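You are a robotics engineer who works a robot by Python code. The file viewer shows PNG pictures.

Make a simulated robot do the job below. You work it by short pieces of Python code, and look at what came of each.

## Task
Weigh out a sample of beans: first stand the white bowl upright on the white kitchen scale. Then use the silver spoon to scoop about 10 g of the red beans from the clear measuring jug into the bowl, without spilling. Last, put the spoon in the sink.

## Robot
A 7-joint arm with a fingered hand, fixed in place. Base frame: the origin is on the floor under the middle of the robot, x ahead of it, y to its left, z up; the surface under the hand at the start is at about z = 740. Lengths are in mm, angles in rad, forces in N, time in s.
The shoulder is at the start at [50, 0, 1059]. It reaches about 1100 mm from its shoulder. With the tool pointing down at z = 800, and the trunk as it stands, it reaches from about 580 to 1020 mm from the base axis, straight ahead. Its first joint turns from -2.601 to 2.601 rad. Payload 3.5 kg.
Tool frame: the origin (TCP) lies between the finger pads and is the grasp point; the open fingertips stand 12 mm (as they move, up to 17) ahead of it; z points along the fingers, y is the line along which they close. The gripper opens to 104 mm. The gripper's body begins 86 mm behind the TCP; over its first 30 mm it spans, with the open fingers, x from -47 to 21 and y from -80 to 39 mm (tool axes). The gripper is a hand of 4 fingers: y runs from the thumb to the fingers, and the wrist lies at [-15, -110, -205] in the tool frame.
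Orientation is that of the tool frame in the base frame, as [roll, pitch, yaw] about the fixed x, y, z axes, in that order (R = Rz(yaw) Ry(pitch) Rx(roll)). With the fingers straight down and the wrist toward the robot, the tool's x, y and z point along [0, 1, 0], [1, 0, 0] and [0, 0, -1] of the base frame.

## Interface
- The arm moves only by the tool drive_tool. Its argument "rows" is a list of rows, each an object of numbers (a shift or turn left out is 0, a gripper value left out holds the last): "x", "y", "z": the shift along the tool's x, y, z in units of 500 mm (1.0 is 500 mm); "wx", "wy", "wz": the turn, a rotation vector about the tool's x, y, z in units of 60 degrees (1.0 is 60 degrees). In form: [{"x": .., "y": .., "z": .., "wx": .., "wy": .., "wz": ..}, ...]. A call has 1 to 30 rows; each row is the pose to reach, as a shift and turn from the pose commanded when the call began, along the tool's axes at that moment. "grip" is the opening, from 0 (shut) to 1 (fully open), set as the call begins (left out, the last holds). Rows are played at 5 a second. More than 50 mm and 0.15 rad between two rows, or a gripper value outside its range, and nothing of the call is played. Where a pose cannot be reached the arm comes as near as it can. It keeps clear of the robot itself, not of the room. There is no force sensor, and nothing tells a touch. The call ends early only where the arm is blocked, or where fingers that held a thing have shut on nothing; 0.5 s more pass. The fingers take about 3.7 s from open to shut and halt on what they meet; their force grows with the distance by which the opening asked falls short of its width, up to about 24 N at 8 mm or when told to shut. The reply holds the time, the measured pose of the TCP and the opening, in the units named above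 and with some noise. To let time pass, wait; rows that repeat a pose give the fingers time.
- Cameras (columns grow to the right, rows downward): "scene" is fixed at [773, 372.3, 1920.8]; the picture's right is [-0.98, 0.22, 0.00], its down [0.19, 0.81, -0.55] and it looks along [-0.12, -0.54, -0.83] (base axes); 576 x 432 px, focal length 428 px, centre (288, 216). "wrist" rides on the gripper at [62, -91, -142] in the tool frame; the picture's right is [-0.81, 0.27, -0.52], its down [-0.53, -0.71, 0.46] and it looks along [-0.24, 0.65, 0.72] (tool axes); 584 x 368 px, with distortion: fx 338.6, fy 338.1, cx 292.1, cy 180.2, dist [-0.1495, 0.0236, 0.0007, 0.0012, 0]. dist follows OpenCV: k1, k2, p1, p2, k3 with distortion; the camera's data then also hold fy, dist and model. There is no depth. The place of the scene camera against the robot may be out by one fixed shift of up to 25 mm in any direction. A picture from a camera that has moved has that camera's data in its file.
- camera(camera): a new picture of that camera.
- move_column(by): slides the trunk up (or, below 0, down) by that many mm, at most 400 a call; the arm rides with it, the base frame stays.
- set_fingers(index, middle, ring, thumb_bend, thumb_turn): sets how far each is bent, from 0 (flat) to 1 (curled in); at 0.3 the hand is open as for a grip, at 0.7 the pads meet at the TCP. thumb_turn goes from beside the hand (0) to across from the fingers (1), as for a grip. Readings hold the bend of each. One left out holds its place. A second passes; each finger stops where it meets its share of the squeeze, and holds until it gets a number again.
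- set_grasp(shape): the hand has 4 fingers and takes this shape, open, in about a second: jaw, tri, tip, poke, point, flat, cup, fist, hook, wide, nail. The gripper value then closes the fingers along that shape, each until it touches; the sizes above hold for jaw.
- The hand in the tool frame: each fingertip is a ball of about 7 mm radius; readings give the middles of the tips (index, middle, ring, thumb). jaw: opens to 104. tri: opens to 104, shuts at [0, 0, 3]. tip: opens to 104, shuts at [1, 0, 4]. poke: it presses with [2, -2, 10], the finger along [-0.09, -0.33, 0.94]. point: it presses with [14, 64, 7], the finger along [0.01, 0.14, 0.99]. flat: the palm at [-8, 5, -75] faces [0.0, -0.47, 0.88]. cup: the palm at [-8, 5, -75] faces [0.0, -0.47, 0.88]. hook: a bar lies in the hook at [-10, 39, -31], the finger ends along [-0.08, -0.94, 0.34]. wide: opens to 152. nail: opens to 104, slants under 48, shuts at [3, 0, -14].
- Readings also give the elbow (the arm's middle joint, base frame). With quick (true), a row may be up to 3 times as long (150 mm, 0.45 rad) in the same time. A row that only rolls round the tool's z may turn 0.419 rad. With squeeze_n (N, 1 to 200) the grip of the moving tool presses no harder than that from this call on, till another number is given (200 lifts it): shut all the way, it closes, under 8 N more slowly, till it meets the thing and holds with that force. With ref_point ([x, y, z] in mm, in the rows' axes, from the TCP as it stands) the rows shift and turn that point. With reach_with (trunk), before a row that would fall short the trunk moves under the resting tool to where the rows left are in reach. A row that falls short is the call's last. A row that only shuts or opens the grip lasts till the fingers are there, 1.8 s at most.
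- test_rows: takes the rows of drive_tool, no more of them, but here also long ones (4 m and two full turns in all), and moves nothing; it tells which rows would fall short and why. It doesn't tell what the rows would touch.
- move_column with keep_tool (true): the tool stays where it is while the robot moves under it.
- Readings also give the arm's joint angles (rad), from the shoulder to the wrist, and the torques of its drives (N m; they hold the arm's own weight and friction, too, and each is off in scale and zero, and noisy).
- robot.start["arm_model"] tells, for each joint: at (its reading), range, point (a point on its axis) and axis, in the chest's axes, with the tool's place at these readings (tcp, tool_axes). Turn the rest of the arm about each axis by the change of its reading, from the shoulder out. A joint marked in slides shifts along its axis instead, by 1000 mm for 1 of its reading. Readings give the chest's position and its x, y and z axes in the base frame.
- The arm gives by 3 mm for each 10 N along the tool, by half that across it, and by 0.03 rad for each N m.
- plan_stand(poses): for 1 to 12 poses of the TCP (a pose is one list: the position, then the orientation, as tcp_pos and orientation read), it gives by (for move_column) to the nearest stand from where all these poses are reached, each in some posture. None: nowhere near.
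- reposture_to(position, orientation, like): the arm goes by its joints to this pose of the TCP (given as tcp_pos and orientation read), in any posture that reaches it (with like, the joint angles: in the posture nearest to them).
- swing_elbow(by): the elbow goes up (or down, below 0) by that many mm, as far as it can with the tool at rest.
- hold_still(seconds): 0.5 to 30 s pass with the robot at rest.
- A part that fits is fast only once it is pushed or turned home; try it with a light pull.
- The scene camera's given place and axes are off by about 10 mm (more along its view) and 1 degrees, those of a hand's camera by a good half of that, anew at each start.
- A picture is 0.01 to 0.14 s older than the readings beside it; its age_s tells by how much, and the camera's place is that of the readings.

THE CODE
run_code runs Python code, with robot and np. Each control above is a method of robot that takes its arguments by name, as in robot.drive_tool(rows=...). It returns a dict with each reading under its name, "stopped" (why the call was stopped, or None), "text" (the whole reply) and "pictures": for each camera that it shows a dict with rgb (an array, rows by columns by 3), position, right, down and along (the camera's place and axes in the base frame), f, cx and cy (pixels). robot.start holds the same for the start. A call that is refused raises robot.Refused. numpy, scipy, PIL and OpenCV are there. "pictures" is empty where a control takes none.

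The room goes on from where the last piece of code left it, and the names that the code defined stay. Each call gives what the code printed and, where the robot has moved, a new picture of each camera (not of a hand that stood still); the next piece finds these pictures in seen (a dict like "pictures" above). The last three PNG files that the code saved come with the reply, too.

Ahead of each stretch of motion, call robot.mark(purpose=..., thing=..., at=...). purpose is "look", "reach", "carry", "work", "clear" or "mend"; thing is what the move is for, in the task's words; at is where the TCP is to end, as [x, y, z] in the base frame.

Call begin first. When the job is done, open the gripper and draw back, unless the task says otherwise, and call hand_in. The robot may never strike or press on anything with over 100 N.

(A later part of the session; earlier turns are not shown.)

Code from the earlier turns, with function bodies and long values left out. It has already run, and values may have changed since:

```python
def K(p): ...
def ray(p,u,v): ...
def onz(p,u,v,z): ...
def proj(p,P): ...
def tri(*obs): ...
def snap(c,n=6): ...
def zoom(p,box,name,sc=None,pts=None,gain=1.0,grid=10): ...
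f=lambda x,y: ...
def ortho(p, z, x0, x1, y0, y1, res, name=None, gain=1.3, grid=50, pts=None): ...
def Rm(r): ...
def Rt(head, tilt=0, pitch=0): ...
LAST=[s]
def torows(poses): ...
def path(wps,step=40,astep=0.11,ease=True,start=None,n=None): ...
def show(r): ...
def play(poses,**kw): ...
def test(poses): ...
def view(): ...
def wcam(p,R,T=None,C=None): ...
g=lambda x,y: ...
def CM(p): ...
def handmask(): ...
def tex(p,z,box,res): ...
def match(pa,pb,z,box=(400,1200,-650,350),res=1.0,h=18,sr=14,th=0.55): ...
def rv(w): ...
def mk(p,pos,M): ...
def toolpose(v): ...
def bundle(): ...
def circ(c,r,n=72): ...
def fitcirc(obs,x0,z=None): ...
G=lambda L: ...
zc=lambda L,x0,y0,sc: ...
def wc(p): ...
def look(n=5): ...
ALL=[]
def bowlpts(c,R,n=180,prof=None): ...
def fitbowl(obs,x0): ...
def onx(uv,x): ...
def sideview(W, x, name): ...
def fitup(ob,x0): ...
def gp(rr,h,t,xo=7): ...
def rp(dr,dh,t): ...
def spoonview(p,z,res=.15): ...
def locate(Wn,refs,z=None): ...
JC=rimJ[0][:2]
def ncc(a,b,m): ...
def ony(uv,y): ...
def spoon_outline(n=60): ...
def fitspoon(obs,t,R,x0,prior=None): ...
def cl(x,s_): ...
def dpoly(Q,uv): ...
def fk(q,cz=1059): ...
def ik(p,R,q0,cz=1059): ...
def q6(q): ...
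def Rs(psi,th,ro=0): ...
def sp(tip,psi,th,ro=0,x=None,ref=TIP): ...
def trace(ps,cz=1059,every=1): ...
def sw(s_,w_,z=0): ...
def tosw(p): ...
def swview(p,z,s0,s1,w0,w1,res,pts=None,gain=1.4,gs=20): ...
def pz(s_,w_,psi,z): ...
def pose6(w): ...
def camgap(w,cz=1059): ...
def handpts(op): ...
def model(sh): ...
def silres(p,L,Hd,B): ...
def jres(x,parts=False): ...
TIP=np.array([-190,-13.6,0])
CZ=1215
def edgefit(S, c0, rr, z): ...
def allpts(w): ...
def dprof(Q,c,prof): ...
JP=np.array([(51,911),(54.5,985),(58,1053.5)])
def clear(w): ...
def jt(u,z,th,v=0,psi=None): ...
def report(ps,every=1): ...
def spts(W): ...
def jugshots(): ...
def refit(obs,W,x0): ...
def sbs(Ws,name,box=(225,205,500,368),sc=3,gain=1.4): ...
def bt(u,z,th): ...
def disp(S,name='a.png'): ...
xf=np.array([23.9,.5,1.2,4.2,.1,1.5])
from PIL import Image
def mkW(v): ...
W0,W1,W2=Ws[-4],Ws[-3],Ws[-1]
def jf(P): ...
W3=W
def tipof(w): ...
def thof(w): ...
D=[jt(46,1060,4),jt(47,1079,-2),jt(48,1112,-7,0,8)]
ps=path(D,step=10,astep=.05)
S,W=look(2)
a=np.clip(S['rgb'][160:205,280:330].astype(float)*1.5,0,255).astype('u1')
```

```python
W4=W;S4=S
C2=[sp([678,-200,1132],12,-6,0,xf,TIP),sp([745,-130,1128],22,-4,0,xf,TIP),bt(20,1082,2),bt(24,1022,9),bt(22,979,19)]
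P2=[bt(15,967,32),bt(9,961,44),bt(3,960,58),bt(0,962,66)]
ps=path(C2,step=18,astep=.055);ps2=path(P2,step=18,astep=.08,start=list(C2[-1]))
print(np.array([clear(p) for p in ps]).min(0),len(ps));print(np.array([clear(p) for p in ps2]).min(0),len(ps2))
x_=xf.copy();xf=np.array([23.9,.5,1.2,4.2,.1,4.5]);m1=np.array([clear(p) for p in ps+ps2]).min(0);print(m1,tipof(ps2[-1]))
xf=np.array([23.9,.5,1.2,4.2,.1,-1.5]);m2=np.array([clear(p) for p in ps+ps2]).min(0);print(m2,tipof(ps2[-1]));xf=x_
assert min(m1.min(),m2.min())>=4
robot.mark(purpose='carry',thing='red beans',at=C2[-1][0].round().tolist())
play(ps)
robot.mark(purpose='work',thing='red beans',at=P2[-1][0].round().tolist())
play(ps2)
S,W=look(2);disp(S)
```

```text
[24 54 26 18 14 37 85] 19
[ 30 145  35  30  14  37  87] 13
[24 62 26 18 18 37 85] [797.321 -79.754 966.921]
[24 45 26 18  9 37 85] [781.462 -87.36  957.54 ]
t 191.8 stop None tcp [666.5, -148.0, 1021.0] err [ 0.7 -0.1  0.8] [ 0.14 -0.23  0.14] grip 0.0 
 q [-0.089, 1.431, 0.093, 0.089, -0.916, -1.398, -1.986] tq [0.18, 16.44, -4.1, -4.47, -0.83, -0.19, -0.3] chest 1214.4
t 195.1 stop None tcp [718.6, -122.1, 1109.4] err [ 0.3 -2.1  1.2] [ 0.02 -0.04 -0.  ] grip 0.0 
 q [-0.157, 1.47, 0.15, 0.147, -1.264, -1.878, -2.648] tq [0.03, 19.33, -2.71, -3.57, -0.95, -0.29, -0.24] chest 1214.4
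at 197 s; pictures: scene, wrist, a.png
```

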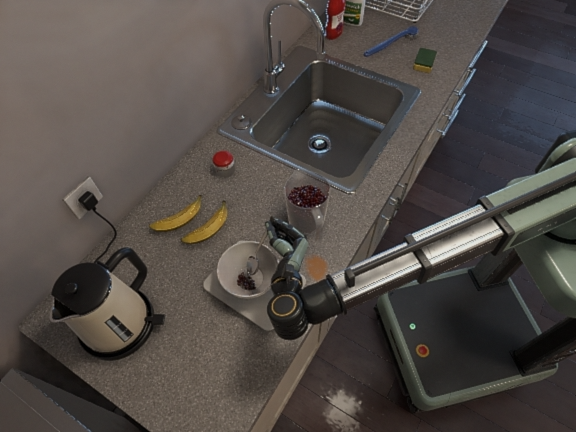

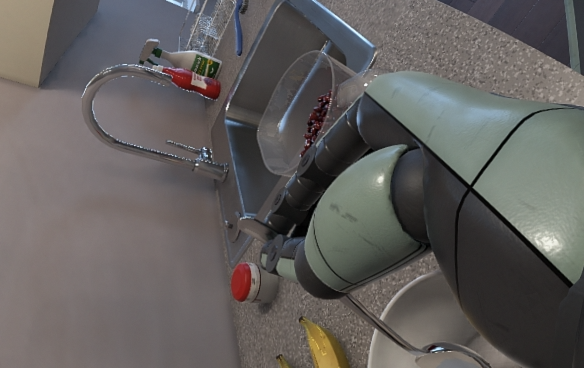

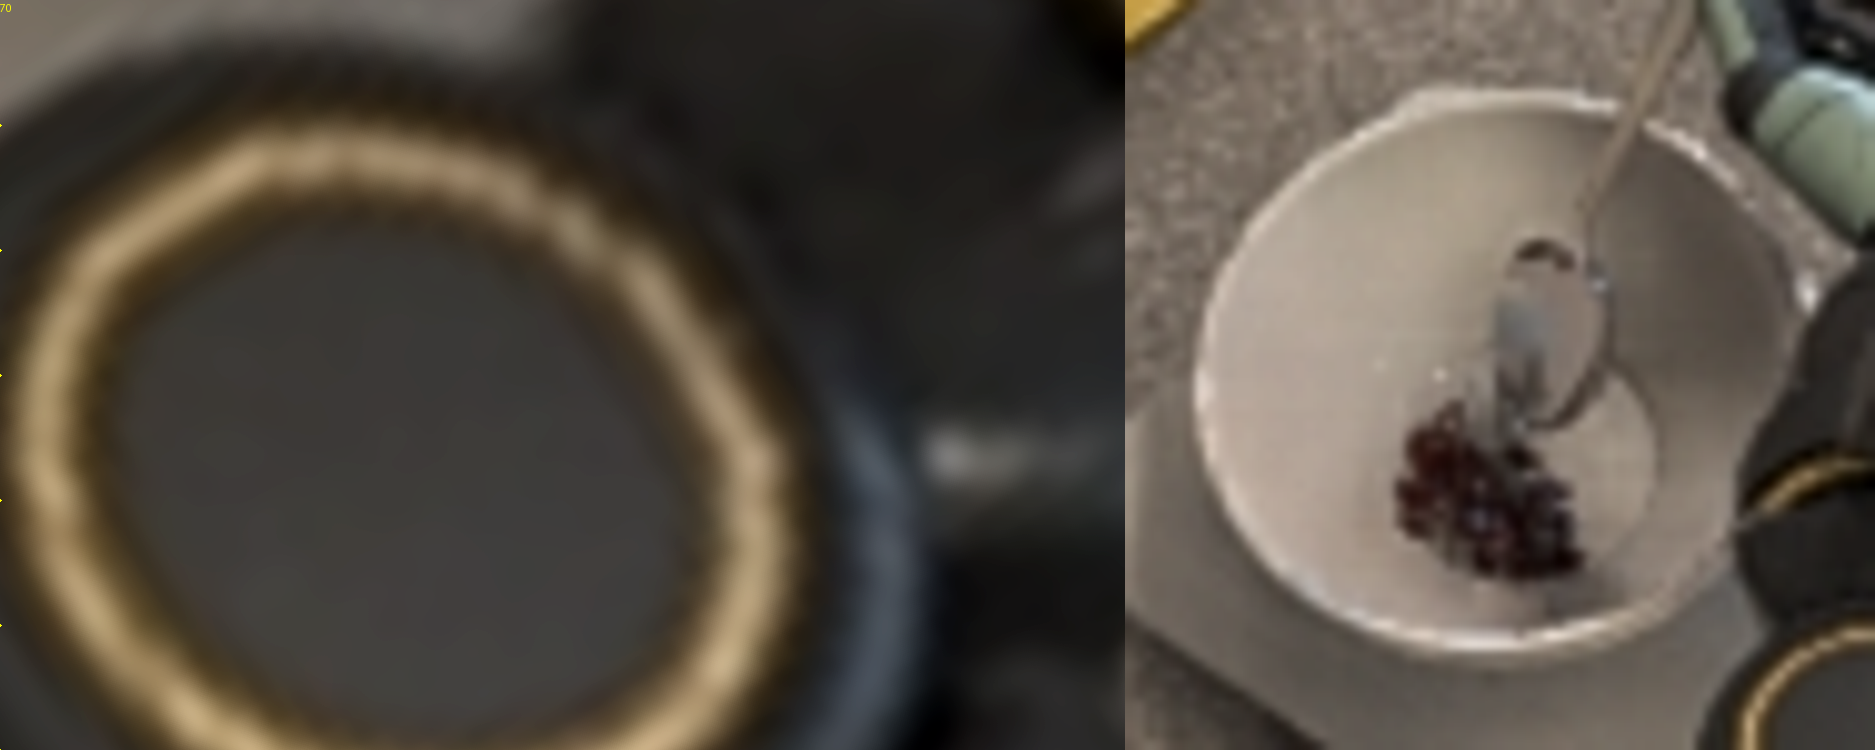

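```python
print(robot.start['arm_model'])
zoom(W3,(10,0,350,368),'a.png',sc=4,grid=20,gain=1.3)
zoom(W4,(0,50,300,368),'b.png',sc=4,grid=20,gain=1.3)
zoom(S4,(210,0,430,200),'c.png',sc=7,grid=10,gain=1.5)
```

```text
{'at': [1.11457, 2.18044, 0.17733, 0.12811, 0.58992, -1.81305, -0.86062], 'range': [[-2.56563, 2.56563], [0.66323, 2.40855], [0.0, 0.24435], [0.0, 0.24435], [-2.86234, 2.86234], [-2.00713, 2.00713], [-3.00197, 3.00197]], 'point': [[50.7, 0.4, -129.4], [50.7, 0.4, 0.6], [216.1, -336.0, 262.4], [269.6, -444.9, 347.2], [269.6, -444.9, 347.2], [305.8, -518.5, 404.5], [344.9, -518.6, 352.5]], 'axis': [[-0.0007, -0.0004, -1.0], [-0.8977, -0.4406, 0.0008], [0.3616, -0.7358, 0.5726], [0.3616, -0.7358, 0.5726], [0.3616, -0.7358, 0.5726], [-0.6059, -0.6522, -0.4554], [0.6012, -0.0005, -0.7991]], 'slides': [False, False, True, True, False, False, False], 'tcp': [416.1, -503.6, 199.1], 'tool_axes': [[0.0, 1.0, -0.0005], [1.0, 0.0, -0.0008], [-0.0008, -0.0005, -1.0]]}
at 197 s; pictures: a.png, b.png, c.png
```

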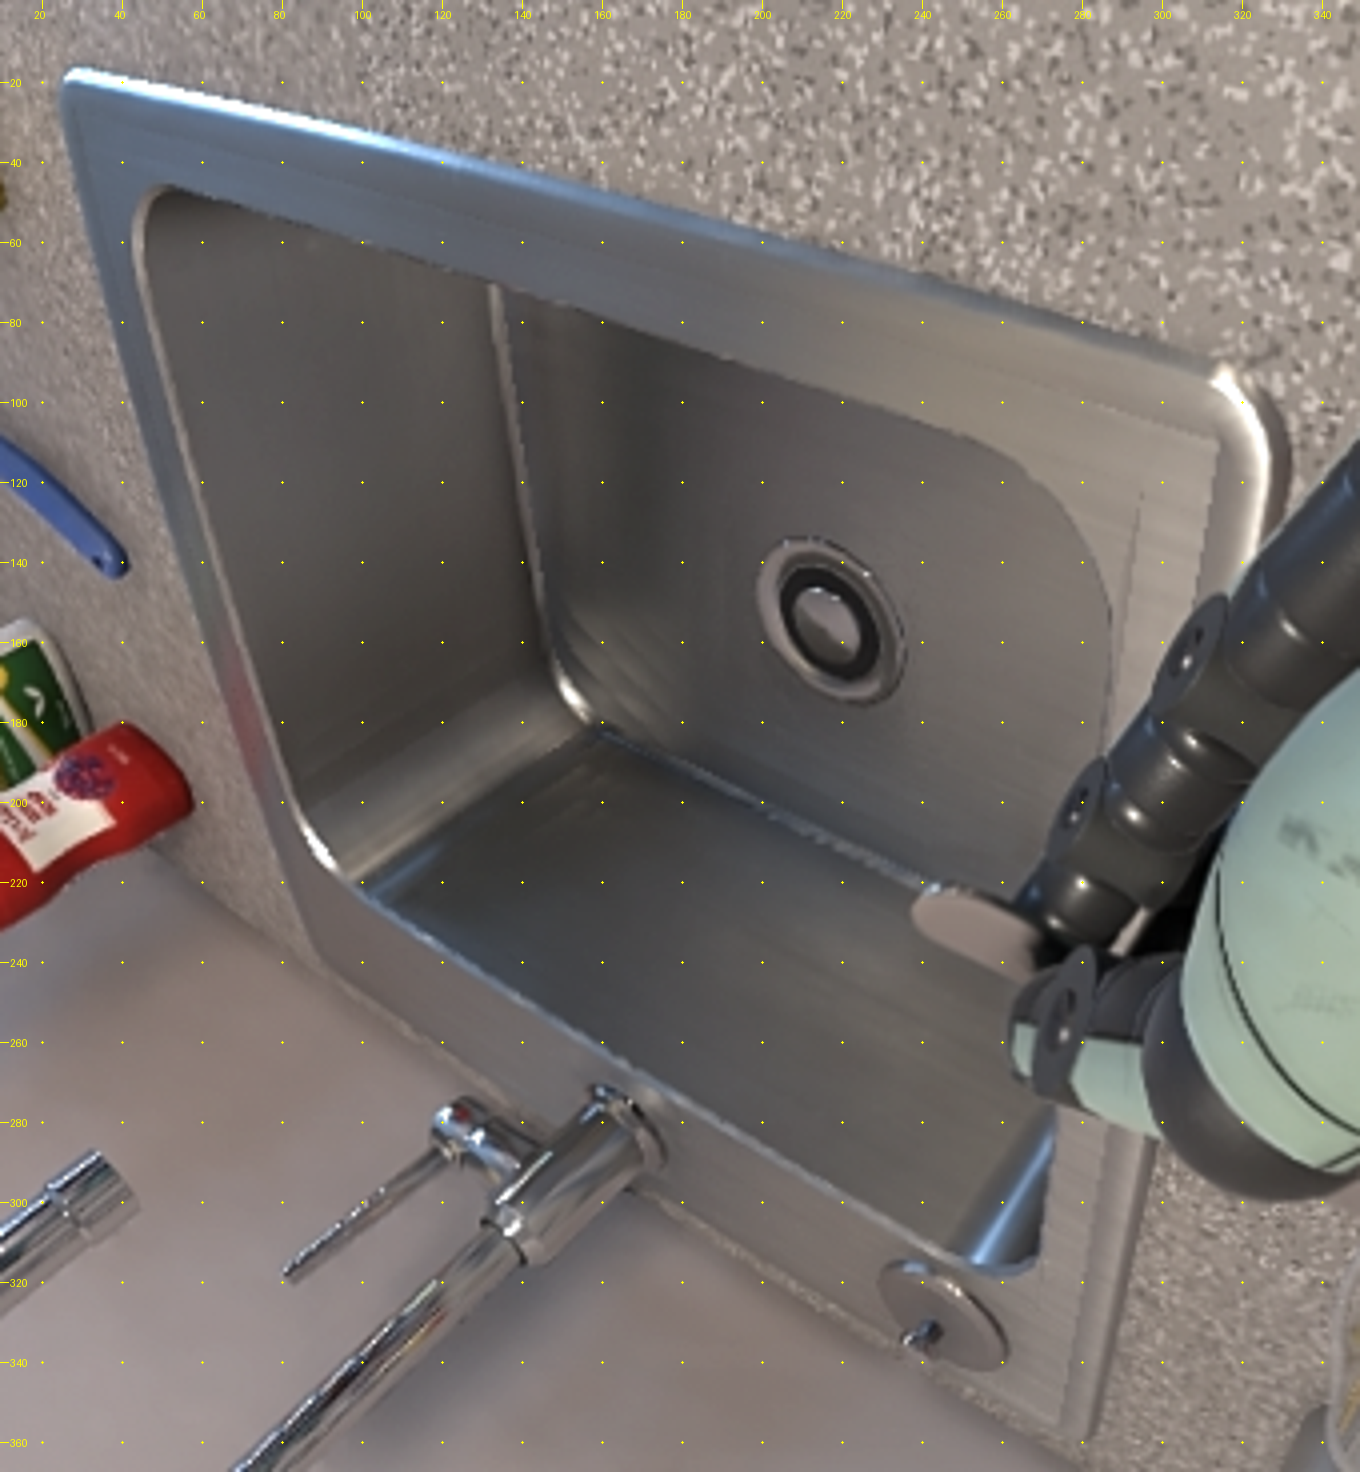

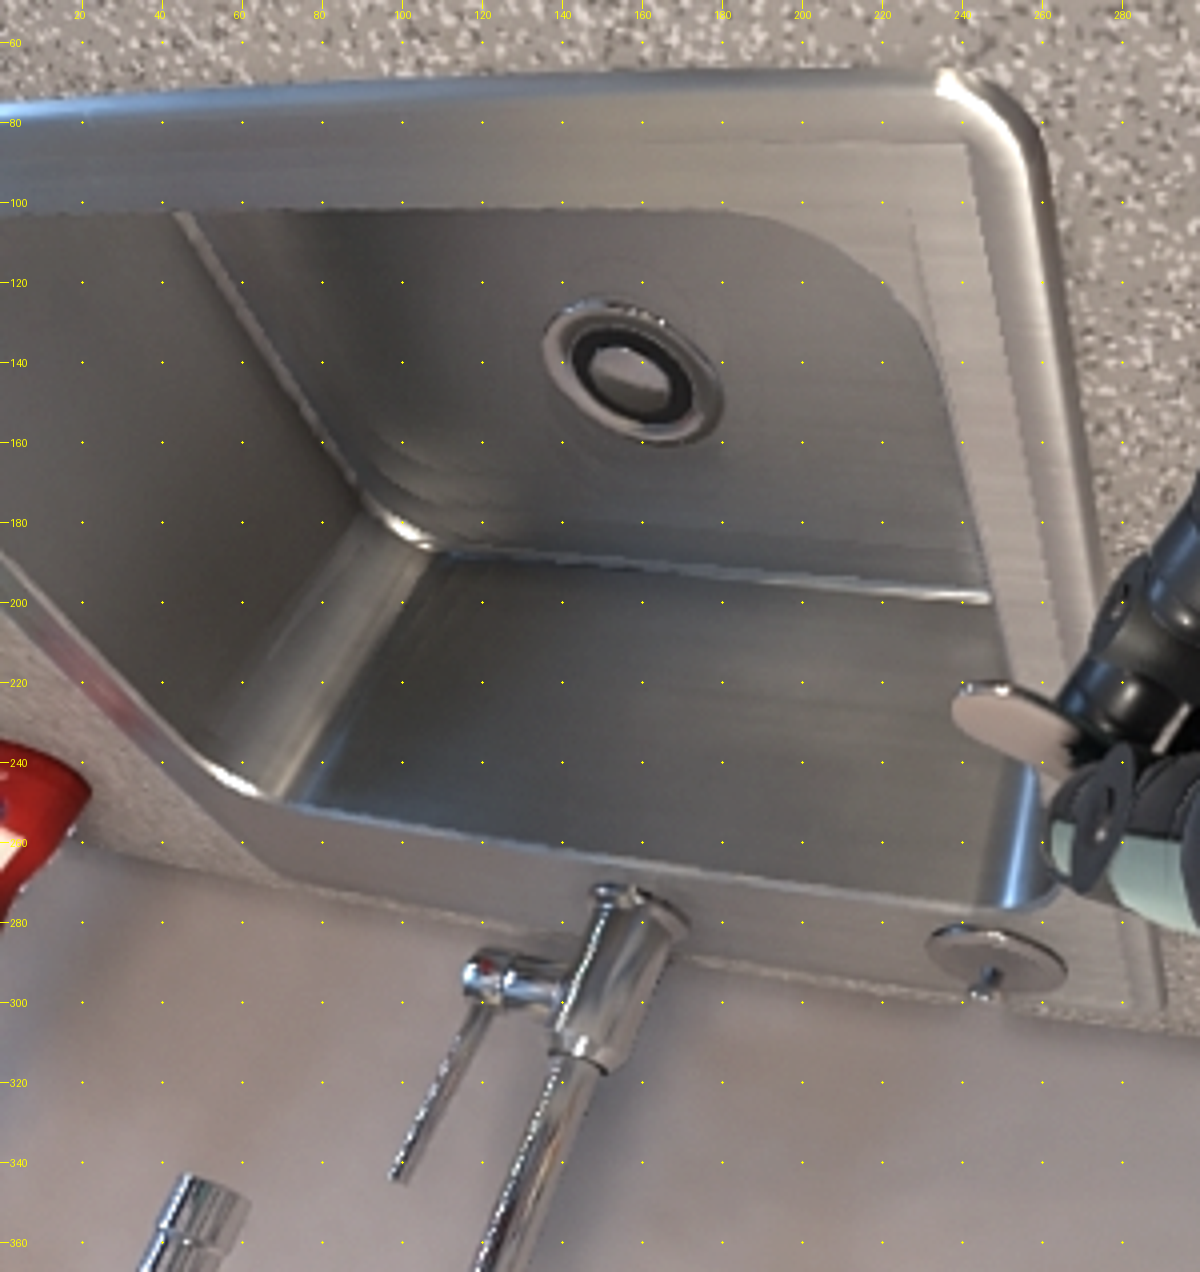

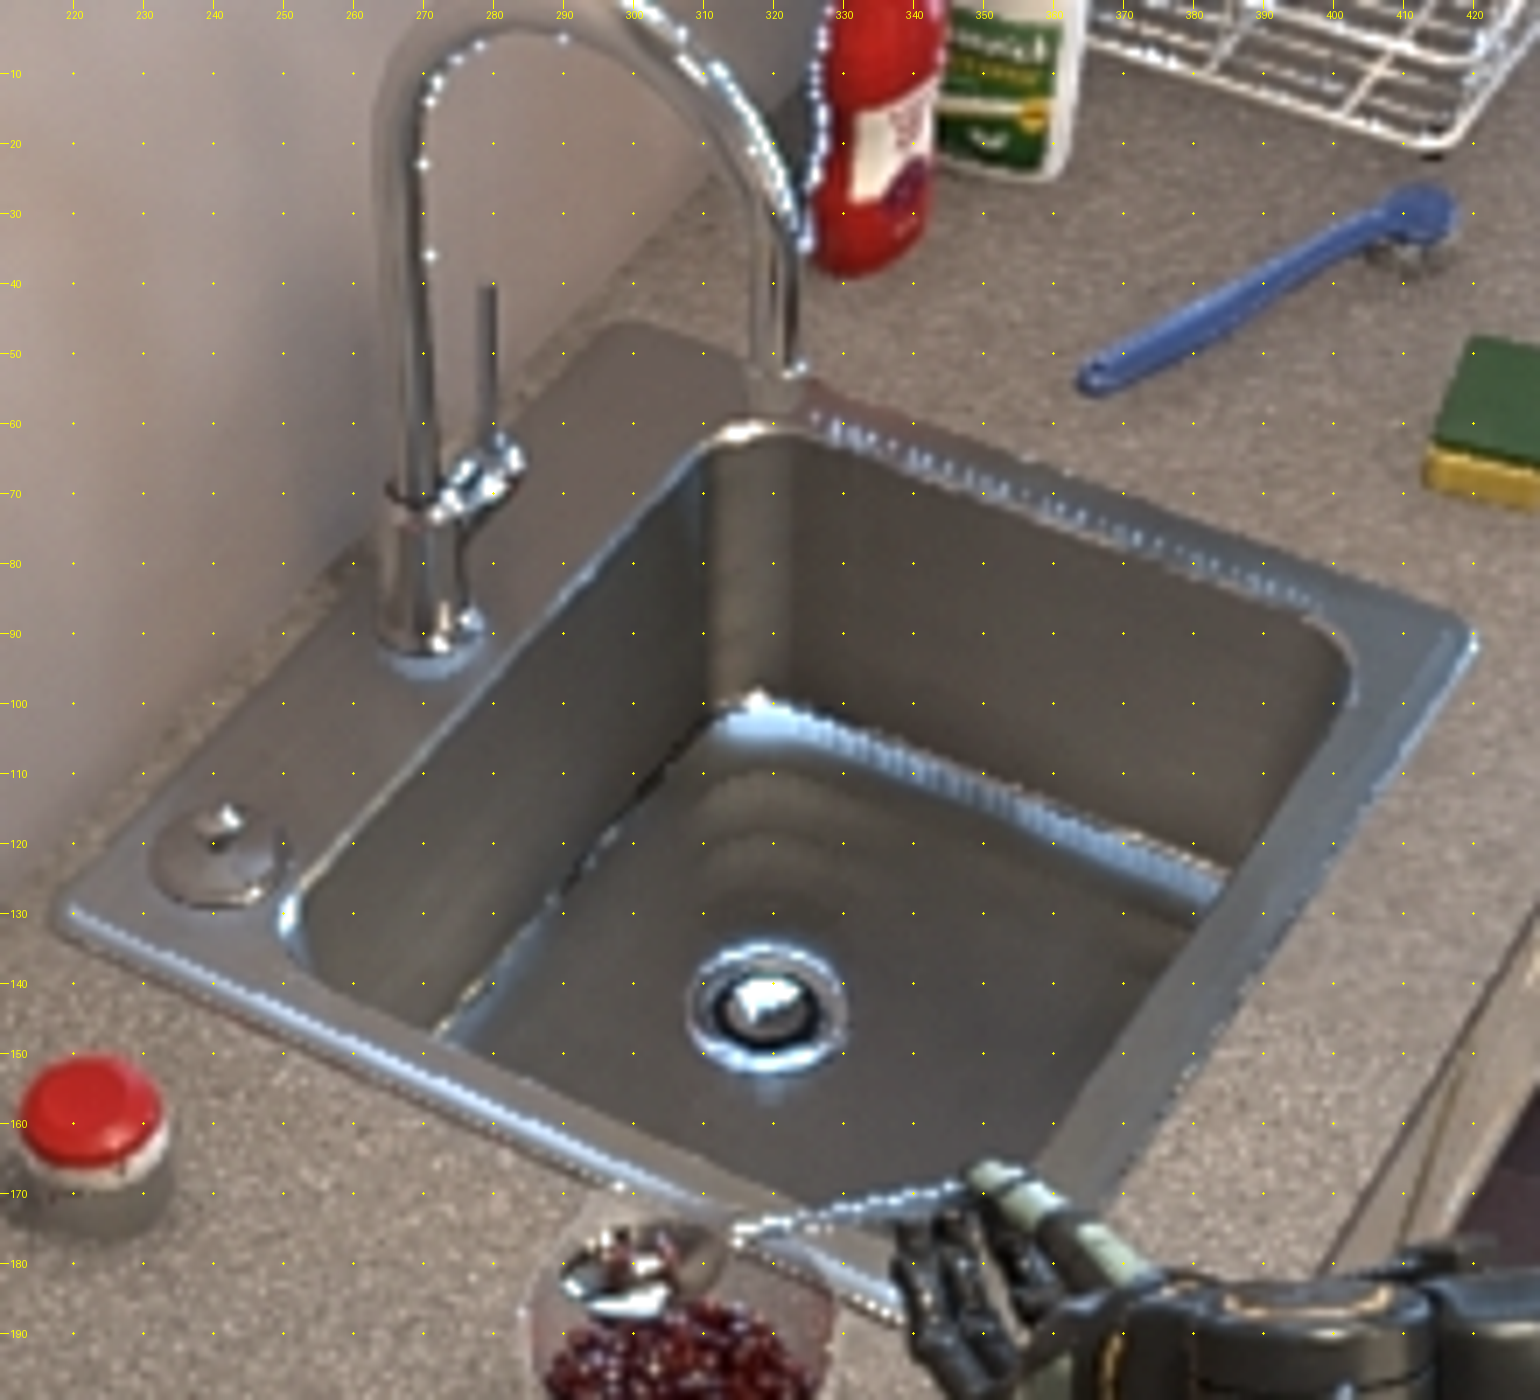

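```python
def pr(n,r):
    X,e=r;print(n,X.round(1),tosw(X[None]).round(1),e);return X
DR=pr('drain',tri((W3,217.3,154.5),(W4,157.7,142),(S4,319,143.3),(W2,272.5,187)))
pr('drain2',tri((W3,217.3,154.5),(S4,319,143.3)))
pr('drain3',tri((W4,157.7,142),(S4,319,143.3)))
OUT=pr('outlet',tri((W3,39,293),(W4,54,346),(S4,320.5,58),(W2,79,252)))
pr('lever',tri((W3,81,318),(W4,98.5,344),(S4,279,40.5)))
FB=pr('base',tri((W3,166,282),(W4,160,278),(S4,271,90)))
pr('plug',tri((W3,245,328),(W4,248.5,289),(S4,240.5,122)))
for nm,p,L in (('W3',W3,[(60,47.5),(133,70),(200,92.5),(245,107),(287,160),(285,190),(272,290),(45,70),(62,140),(82,198),(110,230),(190,278),(240,309)]),('W4',W4,[(20,102.5),(120,101.5),(175,102),(236,150),(247,200),(20,210),(45,236),(100,254),(200,270)]),('S',S4,[(395,110),(380,134),(362,162),(260,141),(290,156),(312,167),(262,118),(300,74),(340,68.5),(385,84)])):
    print(nm,[tosw(onz(p,u,v,914)[None]).round().tolist()[0] for u,v in L])
for nm,p,L in (('W3',W3,[(133,75),(140,120),(146,155),(170,188),(230,217)]),('W4',W4,[(50,112),(85,165),(130,189),(240,199)]),('S',S4,[(280,139),(300,115),(340,109),(380,124)])):
    print(nm,[tosw(onz(p,u,v,DR[2]+8)[None]).round().tolist()[0] for u,v in L])
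print(tosw(np.array([[50,0,0],[*JC,0],[799,-470,0]])))
```

```text
drain [ 435.9 -667.2  725.6] [[778.8 333.1]] [2.2, 1.3, 1.9, 4.7]
drain2 [ 438.1 -666.   726.4] [[776.3 333.8]] [0.0, 0.0]
drain3 [ 436.4 -671.   720.8] [[781.  336.1]] [0.1, 0.1]
outlet [ 449.3 -653.4 1115.5] [[759.5 332.9]] [1.1, 2.0, 3.6, 0.6]
lever [ 536.3 -841.9 1065.2] [[831.3 527.7]] [1.7, 2.8, 4.2]
base [ 584.  -786.1  917.2] [[758.  521.9]] [2.1, 3.2, 4.7]
plug [ 716.2 -663.6  910.3] [[578.  528.8]] [1.3, 1.6, 2.4]
W3 [[923.0, 106.0], [756.0, 106.0], [647.0, 108.0], [588.0, 107.0], [534.0, 150.0], [532.0, 188.0], [533.0, 373.0], [990.0, 154.0], [998.0, 291.0], [990.0, 427.0], [915.0, 475.0], [696.0, 467.0], [588.0, 471.0]]
W4 [[795.0, 104.0], [649.0, 105.0], [585.0, 106.0], [533.0, 166.0], [535.0, 250.0], [993.0, 342.0], [993.0, 426.0], [875.0, 464.0], [660.0, 467.0]]
S [[882.0, 110.0], [756.0, 106.0], [622.0, 103.0], [534.0, 422.0], [530.0, 306.0], [526.0, 225.0], [624.0, 474.0], [879.0, 479.0], [978.0, 369.0], [983.0, 193.0]]
W3 [[994.0, 217.0], [991.0, 322.0], [989.0, 414.0], [919.0, 482.0], [739.0, 479.0]]
W4 [[995.0, 255.0], [992.0, 404.0], [903.0, 477.0], [632.0, 478.0]]
S [[714.0, 468.0], [862.0, 469.0], [972.0, 349.0], [977.0, 178.0]]
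[[ 579.822 -411.532]
 [ 355.314  146.128]
 [ 382.541  450.423]]
at 197 s; pictures: none, as the robot has not moved
```

```python
ZF=728.
def armpts(w):
    wr=w[0]+w[1]@[-15,-110,-205];sh=np.array([50,0,CZ]);L=np.linalg.norm(wr-sh);d=np.arange(0,L-100,20)
    return np.c_[wr+np.outer(d,(sh-wr)/L),np.where(d<130,50,62)]
ang=np.linspace(0,np.pi,12)
FA=np.array([sw(758,522,z) for z in range(915,1200,20)]+[sw(758,427.5+94.5*np.cos(a),1205+94.5*np.sin(a)) for a in ang]+[sw(759,333,z) for z in range(1115,1205,15)]+[sw(831,528,z) for z in range(970,1070,20)])
def dsink(P):
    q=tosw(P[:,:3]);z=P[:,2]
    din=np.minimum(np.minimum(q[:,0]-535,980-q[:,0]),np.minimum(q[:,1]-108,465-q[:,1]))
    din=np.maximum(din,-19.5-q[:,1])
    d=np.where(z>915,np.hypot(np.maximum(din,0),z-915),din)
    return (d-P[:,3]).min()
def clr2(w):
    a,b=allpts(w);c=armpts(w);A=np.vstack([a,b,c])
    fa=(np.linalg.norm(A[:,None,:3]-FA,axis=2).min(1)-A[:,3]).min()-14
    return [round(v) for v in (dsink(a),dsink(b),dsink(c),fa,(a[:,2]-a[:,3]).min()-ZF,(b[:,2]-b[:,3]).min()-ZF,dprof(c,JC,JP))]
def st(s_,w_,z,th,ro,psi=45): return sp(sw(s_,w_,z),psi,th,ro,xf,TIP)
for th in (0,3,6):
  for ro in (-45,-55,-65):
    w=st(675,235,750,th,ro);print(th,ro,w[0].round(),clr2(w),camgap(w,CZ))
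K1=[bt(-8,1022,58),sp([738,-135,1085],27,36,0,xf,TIP),sp([690,-215,1112],27,20,-5,xf,TIP)]
K2=[sp([615,-330,1105],32,12,-18,xf,TIP),st(600,200,1020,7,-38,40),st(665,228,900,5,-52),st(675,235,800,4,-55),st(675,235,762,4,-55)]
p1=path(K1,step=30,astep=.1);p2=path(K2,step=34,astep=.1,start=list(K1[-1]))
q=q6(LAST[0]['joint angles'])
for i,w in enumerate(p1+p2):
    q=ik(*w,q,CZ);print(i,w[0].round(),q.round(2),clear(w),clr2(w))
```

```text
0 -45 [ 315. -634.  741.] [112, 27, 24, 162, 7, 0, 302] 101
0 -55 [ 314. -634.  743.] [113, 38, 44, 131, 6, 2, 292] 101
0 -65 [ 313. -633.  745.] [113, 47, 46, 109, 4, 5, 283] 101
3 -45 [ 315. -635.  750.] [112, 29, 31, 154, 9, 8, 294] 101
3 -55 [ 314. -634.  752.] [113, 38, 50, 123, 8, 10, 285] 101
3 -65 [ 313. -633.  754.] [113, 47, 52, 99, 6, 13, 276] 101
6 -45 [ 315. -634.  759.] [112, 30, 37, 147, 11, 16, 286] 101
6 -55 [ 314. -633.  761.] [113, 38, 56, 115, 9, 19, 277] 101
6 -65 [ 314. -633.  763.] [113, 47, 57, 90, 8, 21, 268] 101
0 [ 715. -121. 1119.] [-0.16  1.49  0.29 -1.26 -1.88 -2.64] [118, 153, 104, 99, 32, 82, 95] [58, 153, 191, 565, 245, 340, 225]
1 [ 706. -126. 1140.] [-0.15  1.52  0.28 -1.24 -1.87 -2.63] [122, 148, 108, 102, 50, 103, 95] [84, 174, 218, 557, 271, 361, 231]
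2 [ 693. -134. 1156.] [-0.14  1.56  0.26 -1.21 -1.85 -2.6 ] [123, 139, 107, 101, 58, 123, 95] [107, 190, 243, 544, 294, 377, 236]
3 [ 675. -145. 1163.] [-0.13  1.59  0.23 -1.16 -1.81 -2.55] [116, 127, 99, 93, 62, 135, 94] [123, 197, 258, 526, 310, 384, 236]
4 [ 654. -161. 1167.] [-0.1   1.61  0.21 -1.12 -1.77 -2.5 ] [107, 112, 90, 84, 68, 149, 93] [139, 202, 271, 504, 326, 389, 236]
5 [ 632. -178. 1170.] [-0.07  1.63  0.18 -1.07 -1.72 -2.46] [98, 96, 83, 76, 76, 164, 93] [154, 206, 282, 479, 341, 393, 237]
6 [ 612. -197. 1172.] [-0.03  1.65  0.15 -1.03 -1.66 -2.42] [89, 82, 78, 73, 87, 179, 93] [168, 209, 290, 455, 355, 396, 234]
7 [ 595. -216. 1171.] [ 0.01  1.67  0.13 -0.98 -1.62 -2.4 ] [81, 70, 76, 74, 98, 193, 94] [178, 210, 296, 431, 365, 397, 227]
8 [ 578. -237. 1168.] [ 0.06  1.69  0.11 -0.92 -1.57 -2.39] [77, 61, 75, 75, 112, 207, 95] [185, 210, 301, 405, 372, 397, 219]
9 [ 562. -260. 1163.] [ 0.12  1.7   0.1  -0.86 -1.51 -2.39] [78, 56, 73, 80, 128, 222, 96] [190, 209, 303, 379, 377, 396, 211]
10 [ 551. -277. 1159.] [ 0.17  1.71  0.09 -0.81 -1.47 -2.4 ] [81, 55, 70, 84, 140, 232, 97] [193, 206, 303, 359, 380, 393, 206]
11 [ 546. -286. 1156.] [ 0.19  1.71  0.08 -0.79 -1.45 -2.4 ] [82, 55, 68, 86, 147, 238, 98] [194, 205, 303, 349, 381, 392, 203]
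12 [ 541. -296. 1155.] [ 0.22  1.72  0.08 -0.76 -1.43 -2.43] [81, 55, 68, 90, 154, 245, 98] [194, 206, 304, 337, 381, 393, 202]
13 [ 530. -318. 1152.] [ 0.28  1.73  0.08 -0.71 -1.41 -2.48] [78, 54, 69, 97, 169, 262, 100] [194, 206, 305, 314, 381, 393, 202]
14 [ 515. -347. 1147.] [ 0.37  1.74  0.07 -0.62 -1.38 -2.56] [75, 53, 78, 108, 192, 286, 101] [192, 204, 305, 282, 379, 391, 203]
15 [ 499. -374. 1140.] [ 0.46  1.75  0.07 -0.54 -1.35 -2.65] [78, 52, 92, 122, 215, 310, 101] [189, 200, 305, 252, 376, 387, 206]
16 [ 482. -399. 1132.] [ 0.54  1.75  0.07 -0.46 -1.34 -2.73] [89, 56, 110, 139, 239, 335, 101] [186, 195, 304, 225, 373, 382, 213]
17 [ 464. -423. 1123.] [ 0.62  1.75  0.08 -0.38 -1.34 -2.82] [105, 64, 131, 155, 262, 361, 101] [180, 189, 303, 200, 367, 376, 221]
18 [ 441. -445. 1113.] [ 0.7   1.74  0.08 -0.32 -1.35 -2.92] [125, 75, 157, 172, 286, 389, 101] [170, 184, 300, 179, 357, 367, 232]
19 [ 417. -466. 1100.] [ 0.78  1.73  0.08 -0.26 -1.36 -3.01] [148, 93, 186, 191, 312, 419, 101] [159, 174, 296, 163, 346, 355, 246]
20 [ 391. -486. 1086.] [ 0.86  1.71  0.09 -0.21 -1.37 -3.11] [174, 116, 216, 213, 339, 449, 101] [146, 162, 290, 152, 333, 342, 262]
21 [ 368. -506. 1070.] [ 0.93  1.69  0.1  -0.16 -1.38 -3.19] [201, 141, 244, 237, 364, 477, 101] [137, 148, 283, 146, 318, 326, 279]
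22 [ 349. -524. 1053.] [ 0.99  1.66  0.11 -0.13 -1.4  -3.27] [227, 166, 268, 260, 388, 502, 101] [129, 133, 273, 146, 302, 310, 293]
23 [ 336. -543. 1034.] [ 1.03  1.63  0.13 -0.11 -1.42 -3.33] [249, 188, 288, 281, 407, 521, 101] [123, 118, 263, 144, 285, 291, 300]
24 [ 330. -562. 1013.] [ 1.06  1.6   0.15 -0.1  -1.43 -3.37] [269, 207, 303, 302, 424, 536, 101] [117, 103, 250, 137, 265, 270, 299]
25 [ 325. -582.  987.] [ 1.09  1.56  0.18 -0.1  -1.44 -3.41] [289, 228, 318, 325, 443, 550, 101] [109, 86, 234, 129, 239, 245, 298]
26 [ 321. -601.  958.] [ 1.11  1.52  0.21 -0.1  -1.45 -3.45] [308, 246, 331, 348, 461, 563, 101] [104, 71, 214, 108, 210, 216, 297]
27 [ 318. -616.  928.] [ 1.12  1.48  0.23 -0.11 -1.46 -3.47] [323, 261, 339, 369, 478, 570, 101] [104, 57, 192, 90, 180, 186, 295]
28 [ 316. -623.  898.] [ 1.13  1.44  0.25 -0.12 -1.46 -3.49] [331, 269, 343, 386, 490, 572, 101] [106, 41, 169, 78, 151, 156, 292]
29 [ 315. -629.  867.] [ 1.13  1.39  0.26 -0.12 -1.43 -3.49] [339, 278, 344, 403, 502, 572, 101] [109, 33, 144, 74, 119, 125, 289]
30 [ 314. -632.  834.] [ 1.13  1.35  0.28 -0.12 -1.4  -3.49] [348, 289, 347, 421, 514, 573, 101] [112, 36, 118, 79, 87, 92, 286]
31 [ 314. -634.  801.] [ 1.14  1.3   0.29 -0.12 -1.38 -3.48] [358, 301, 350, 439, 525, 572, 101] [113, 38, 92, 90, 55, 60, 284]
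32 [ 314. -634.  778.] [ 1.14  1.27  0.3  -0.12 -1.34 -3.48] [365, 310, 352, 441, 534, 571, 101] [113, 38, 72, 104, 31, 36, 283]
33 [ 314. -634.  767.] [ 1.14  1.25  0.3  -0.12 -1.33 -3.48] [370, 315, 352, 442, 538, 571, 101] [113, 38, 62, 111, 20, 25, 282]
at 197 s; pictures: none, as the robot has not moved
```

```python
def stc(s_,w_,z,th,ro,psi):
    R=sp([0,0,0],psi,th,ro,xf,TIP)[1];return (sw(s_,w_,z),R)
qs=np.array([1.1,1.25,.3,-.3,-1.3,-2.8])
for (s_,w_) in ((760,205),(800,210),(860,215)):
  for psi in (15,5,-5):
    for ro in (-48,-58):
        w=stc(s_,w_,748,4,ro,psi);q=ik(*w,qs,CZ)
        c=np.array([clr2((w[0]+[0,0,dz],w[1])) for dz in (0,40,80,120,160,200,260)]).min(0)
        print(s_,w_,psi,ro,q.round(2),c,tosw(tipof(w)[None]).round())
```

```text
760 205 15 -48 [ 1.    1.2   0.26 -0.09 -1.21 -2.82] [ 85  22  36  89   4   6 219] [[621. 298.]]
760 205 15 -58 [ 1.02  1.22  0.29 -0.03 -1.4  -2.86] [ 86  30  49  49   0   6 228] [[622. 299.]]
760 205 5 -48 [ 1.    1.2   0.27 -0.09 -1.23 -2.65] [ 83  28  39  81   4   6 216] [[640. 320.]]
760 205 5 -58 [ 1.02  1.23  0.3  -0.   -1.41 -2.7 ] [ 83  36  49  44   0   6 230] [[641. 321.]]
760 205 -5 -48 [ 0.99  1.21  0.27 -0.08 -1.25 -2.47] [ 80  30  42  73   4   6 214] [[662. 339.]]
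760 205 -5 -58 [ 1.03  1.23  0.3   0.03 -1.41 -2.54] [ 80  43  49  39   0   6 232] [[663. 340.]]
800 210 15 -48 [ 1.06  1.21  0.27 -0.09 -1.21 -2.89] [ 91  27  37  76   4   6 248] [[661. 303.]]
800 210 15 -58 [ 1.08  1.23  0.31 -0.04 -1.41 -2.92] [ 92  35  48  42   0   6 255] [[662. 304.]]
800 210 5 -48 [ 1.06  1.21  0.28 -0.09 -1.23 -2.71] [ 88  33  41  68   4   6 245] [[680. 325.]]
800 210 5 -58 [ 1.08  1.23  0.31 -0.01 -1.41 -2.75] [ 88  41  48  38   0   6 256] [[681. 326.]]
800 210 -5 -48 [ 1.05  1.21  0.29 -0.08 -1.25 -2.53] [ 85  35  43  59   4   6 243] [[702. 344.]]
800 210 -5 -58 [ 1.08  1.24  0.32  0.02 -1.42 -2.59] [ 85  48  48  34   0   6 259] [[703. 345.]]
860 215 15 -48 [ 1.15  1.22  0.3  -0.09 -1.22 -2.97] [ 96  32  39  81   4   6 288] [[721. 308.]]
860 215 15 -58 [ 1.16  1.24  0.33 -0.06 -1.41 -2.99] [ 97  40  47  59   0   6 292] [[722. 309.]]
860 215 5 -48 [ 1.14  1.22  0.3  -0.09 -1.24 -2.79] [ 93  38  42  72   4   6 284] [[740. 330.]]
860 215 5 -58 [ 1.16  1.24  0.34 -0.03 -1.42 -2.83] [ 93  46  47  58   0   6 293] [[741. 331.]]
860 215 -5 -48 [ 1.14  1.23  0.31 -0.08 -1.26 -2.61] [ 90  40  45  63   4   6 282] [[762. 349.]]
860 215 -5 -58 [ 1.16  1.25  0.34  0.   -1.43 -2.67] [ 90  53  47  58   0   6 295] [[763. 350.]]
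at 197 s; pictures: none, as the robot has not moved
```

```python
K1=[bt(-8,1022,58),sp([738,-140,1085],22,36,0,xf,TIP),sp([690,-250,1112],16,20,-5,xf,TIP)]
K2=[stc(560,172,1128,12,-22,12),stc(700,190,1060,7,-40,11),stc(780,215,930,5,-49,11),stc(795,218,820,4,-50,11),stc(795,218,762,4,-50,11)]
p1=path(K1,step=30,astep=.1);p2=path(K2,step=34,astep=.1,start=list(K1[-1]))
q=q6(LAST[0]['joint angles'])
for i,w in enumerate(p1+p2):
    q=ik(*w,q,CZ);print(i,w[0].round(),tosw(w[0][None]).round(),q.round(2),clear(w),clr2(w))
print(test(p1));print(test((p1+p2)[::-2][::-1]))
```

```text
0 [ 715. -122. 1120.] [[196. 144.]] [-0.16  1.49  0.29 -1.25 -1.88 -2.64] [118, 153, 104, 99, 33, 82, 95] [59, 154, 192, 565, 246, 341, 225]
1 [ 706. -126. 1141.] [[206. 141.]] [-0.15  1.53  0.28 -1.23 -1.87 -2.63] [123, 147, 108, 102, 50, 105, 95] [86, 175, 220, 556, 273, 362, 232]
2 [ 691. -135. 1157.] [[222. 137.]] [-0.14  1.56  0.26 -1.2  -1.85 -2.6 ] [122, 137, 106, 100, 58, 124, 94] [109, 191, 245, 542, 296, 378, 236]
3 [ 671. -146. 1163.] [[244. 131.]] [-0.12  1.59  0.24 -1.15 -1.83 -2.53] [114, 124, 98, 92, 63, 136, 93] [126, 198, 259, 524, 313, 385, 236]
4 [ 647. -160. 1168.] [[271. 124.]] [-0.1   1.61  0.21 -1.11 -1.8  -2.47] [105, 108, 90, 84, 68, 151, 91] [142, 203, 271, 502, 329, 390, 236]
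5 [ 624. -177. 1171.] [[299. 119.]] [-0.07  1.64  0.19 -1.06 -1.77 -2.41] [96, 91, 84, 78, 77, 166, 90] [157, 207, 282, 478, 344, 394, 237]
6 [ 603. -195. 1172.] [[326. 117.]] [-0.04  1.66  0.16 -1.02 -1.73 -2.36] [86, 77, 79, 75, 90, 180, 89] [170, 209, 290, 455, 357, 396, 236]
7 [ 585. -215. 1171.] [[354. 118.]] [ 0.01  1.67  0.15 -0.98 -1.71 -2.33] [78, 65, 76, 74, 103, 192, 89] [179, 210, 295, 430, 366, 397, 227]
8 [ 567. -237. 1168.] [[382. 122.]] [ 0.06  1.69  0.13 -0.93 -1.67 -2.3 ] [77, 57, 75, 76, 120, 206, 89] [186, 210, 298, 404, 373, 397, 217]
9 [ 551. -263. 1163.] [[411. 128.]] [ 0.12  1.7   0.12 -0.88 -1.63 -2.28] [80, 54, 72, 78, 141, 219, 89] [191, 208, 299, 375, 378, 395, 207]
10 [ 540. -282. 1159.] [[433. 134.]] [ 0.17  1.7   0.11 -0.84 -1.6  -2.27] [80, 54, 69, 82, 158, 230, 90] [193, 206, 298, 354, 380, 393, 200]
11 [ 535. -292. 1156.] [[443. 138.]] [ 0.19  1.7   0.11 -0.83 -1.58 -2.26] [79, 55, 67, 84, 166, 235, 91] [194, 205, 298, 343, 381, 392, 197]
12 [ 530. -303. 1154.] [[455. 142.]] [ 0.22  1.71  0.11 -0.79 -1.58 -2.27] [78, 55, 68, 90, 175, 242, 91] [194, 206, 299, 332, 381, 393, 196]
13 [ 519. -324. 1150.] [[477. 149.]] [ 0.28  1.73  0.11 -0.73 -1.57 -2.3 ] [77, 56, 70, 103, 195, 257, 92] [193, 206, 302, 309, 380, 393, 197]
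14 [ 504. -353. 1143.] [[509. 159.]] [ 0.37  1.74  0.12 -0.64 -1.57 -2.34] [82, 61, 75, 124, 223, 279, 93] [191, 203, 305, 278, 378, 390, 201]
15 [ 488. -381. 1134.] [[540. 167.]] [ 0.46  1.75  0.12 -0.55 -1.57 -2.38] [96, 74, 86, 147, 251, 301, 94] [187, 199, 305, 249, 374, 386, 205]
16 [ 471. -407. 1125.] [[570. 174.]] [ 0.54  1.75  0.13 -0.47 -1.58 -2.43] [116, 93, 102, 173, 280, 325, 95] [181, 192, 305, 220, 368, 379, 210]
17 [ 451. -433. 1113.] [[602. 179.]] [ 0.62  1.74  0.14 -0.4  -1.58 -2.49] [139, 112, 123, 200, 307, 352, 97] [171, 186, 301, 193, 358, 368, 217]
18 [ 431. -458. 1100.] [[635. 182.]] [ 0.7   1.73  0.14 -0.33 -1.59 -2.55] [165, 135, 147, 229, 336, 379, 98] [160, 182, 297, 169, 347, 356, 226]
19 [ 411. -482. 1084.] [[665. 184.]] [ 0.78  1.71  0.15 -0.27 -1.59 -2.61] [192, 160, 173, 256, 363, 406, 99] [148, 171, 291, 150, 333, 341, 238]
20 [ 395. -503. 1067.] [[692. 188.]] [ 0.84  1.69  0.17 -0.21 -1.61 -2.66] [217, 184, 196, 281, 388, 429, 100] [138, 157, 283, 137, 317, 324, 247]
21 [ 383. -523. 1047.] [[714. 194.]] [ 0.89  1.66  0.18 -0.18 -1.6  -2.69] [240, 207, 216, 303, 408, 448, 100] [128, 141, 271, 126, 298, 304, 249]
22 [ 373. -542. 1021.] [[735. 200.]] [ 0.93  1.62  0.19 -0.15 -1.58 -2.73] [264, 230, 236, 324, 429, 465, 101] [118, 122, 256, 115, 273, 279, 250]
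23 [ 364. -561.  992.] [[754. 207.]] [ 0.97  1.57  0.21 -0.13 -1.56 -2.76] [286, 252, 255, 344, 449, 483, 101] [110, 102, 239, 96, 244, 250, 251]
24 [ 357. -575.  961.] [[770. 212.]] [ 1.    1.53  0.23 -0.11 -1.54 -2.78] [304, 270, 271, 361, 467, 497, 101] [105, 83, 216, 78, 214, 219, 252]
25 [ 351. -585.  930.] [[780. 215.]] [ 1.02  1.48  0.24 -0.09 -1.52 -2.8 ] [316, 282, 284, 375, 481, 508, 101] [97, 67, 193, 66, 183, 188, 252]
26 [ 348. -590.  898.] [[787. 216.]] [ 1.04  1.43  0.25 -0.09 -1.47 -2.81] [324, 290, 288, 379, 493, 514, 101] [96, 47, 168, 62, 152, 156, 249]
27 [ 345. -595.  865.] [[792. 217.]] [ 1.05  1.38  0.25 -0.08 -1.43 -2.82] [333, 298, 290, 381, 506, 517, 101] [98, 38, 142, 62, 119, 123, 248]
28 [ 343. -597.  831.] [[795. 218.]] [ 1.05  1.33  0.26 -0.08 -1.38 -2.82] [341, 308, 292, 383, 518, 516, 101] [98, 38, 115, 70, 86, 89, 246]
29 [ 343. -597.  798.] [[795. 218.]] [ 1.05  1.29  0.27 -0.08 -1.33 -2.82] [351, 317, 294, 384, 528, 514, 101] [98, 38, 87, 87, 53, 56, 244]
30 [ 343. -597.  774.] [[795. 218.]] [ 1.05  1.25  0.28 -0.08 -1.3  -2.81] [359, 326, 295, 386, 537, 514, 101] [98, 38, 66, 102, 29, 32, 243]
31 [ 343. -597.  762.] [[795. 218.]] [ 1.05  1.24  0.28 -0.08 -1.28 -2.81] [364, 331, 295, 387, 541, 514, 101] [98, 38, 56, 110, 17, 20, 243]
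every row is in reach
fingertips at the last pose, as now bent (base frame): [[529.0, -298.0, 1154.0], [544.0, -294.0, 1150.0], [560.0, -286.0, 1146.0], [537.0, -296.0, 1164.0]]
None
every row is in reach
fingertips at the last pose, as now bent (base frame): [[336.0, -598.0, 757.0], [352.0, -596.0, 757.0], [370.0, -592.0, 760.0], [344.0, -605.0, 766.0]]
None
at 202 s; pictures: scene, wrist
```

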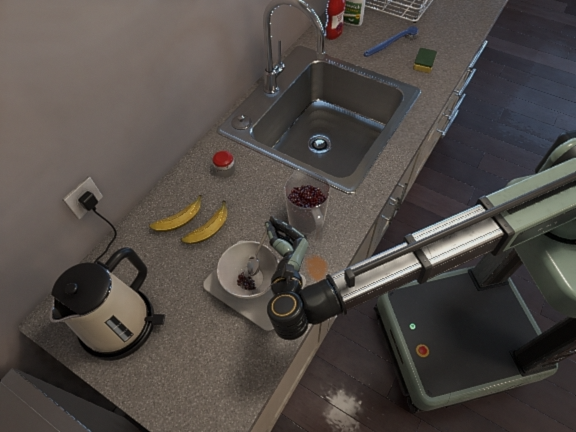

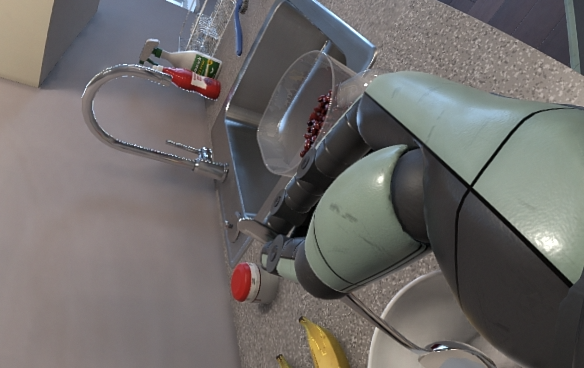

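```python
robot.mark(purpose='carry',thing='silver spoon',at=K1[-1][0].round().tolist())
play(p1)
S,W=look(4);disp(S)
```

```text
t 205.2 stop None tcp [534.2, -294.0, 1158.3] err [-0.7 -2.   2.2] [ 0.03  0.14 -0.22] grip 0.0 
 q [0.194, 1.707, 0.058, 0.054, -0.831, -1.585, -2.265] tq [0.41, 15.11, 6.17, 2.64, -0.75, 0.1, -0.32] chest 1214.4
at 209 s; pictures: scene, wrist, a.png
```

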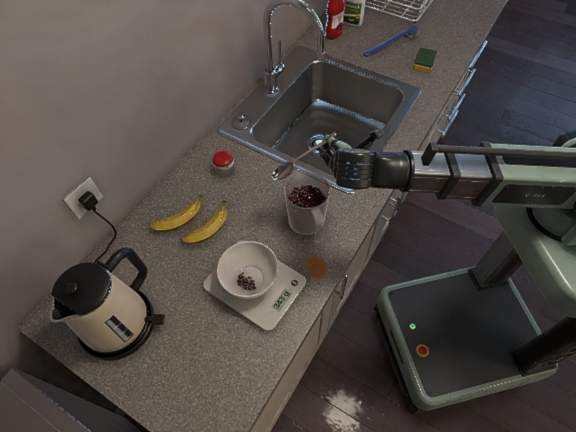

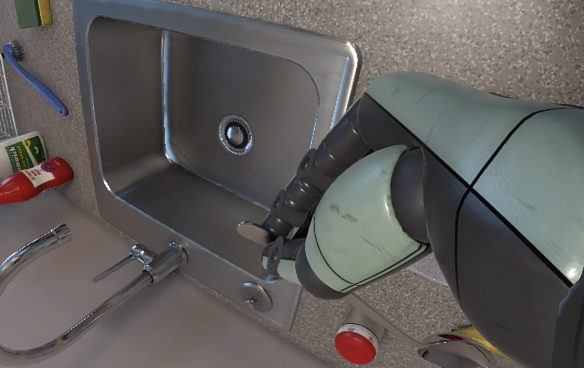

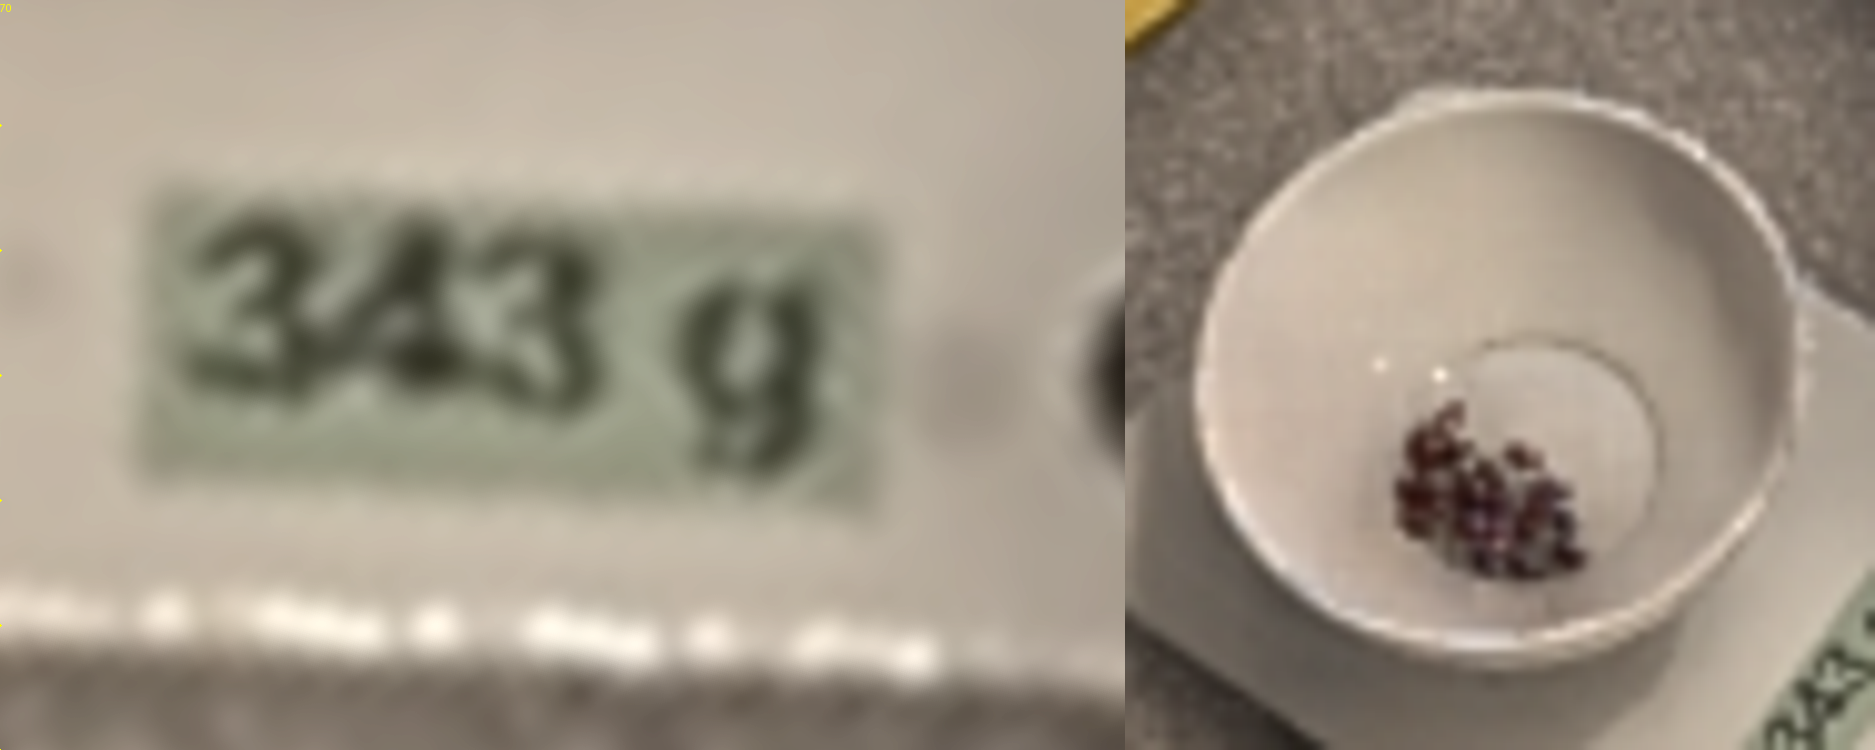

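```python
W5=W
K2=[stc(560,172,1128,12,-22,12),stc(700,190,1060,7,-40,11),stc(780,213,935,5,-49,11),stc(793,217,860,4,-50,11)]
p2=path(K2,step=32,astep=.1)
print(np.array([clr2(p) for p in p2]).min(0),np.array([clear(p) for p in p2]).min(0),len(p2))
robot.mark(purpose='carry',thing='silver spoon',at=K2[-1][0].round().tolist())
play(p2)
S,W=look(2);W6=W
rect=np.array([sw(a,b,914) for a in np.linspace(533,988,12) for b in (106,470)]+[sw(a,b,914) for b in np.linspace(106,470,12) for a in (533,988)])
P=np.vstack([spts(W)[::2],circ(DR,40,20),rect])
zoom(S,(210,0,450,220),'c.png',sc=6,grid=50,gain=1.5,pts=proj(S,P))
zoom(W,(0,0,584,368),'b.png',sc=3,grid=20,gain=1.3,pts=proj(W,P))
```

```text
[ 95  37 139  61 115 118 196] [ 77  55  68  90 175 242  91] 18
t 214.5 stop None tcp [342.7, -598.2, 860.3] err [-1.  -3.   0.3] [ 0.14  0.03 -0.01] grip 0.0 
 q [1.051, 1.379, 0.131, 0.127, -0.077, -1.424, -2.822] tq [-0.06, 18.86, -6.12, -5.82, 0.03, -0.18, -0.2] chest 1214.2
at 217 s; pictures: scene, wrist, c.png, b.png
```

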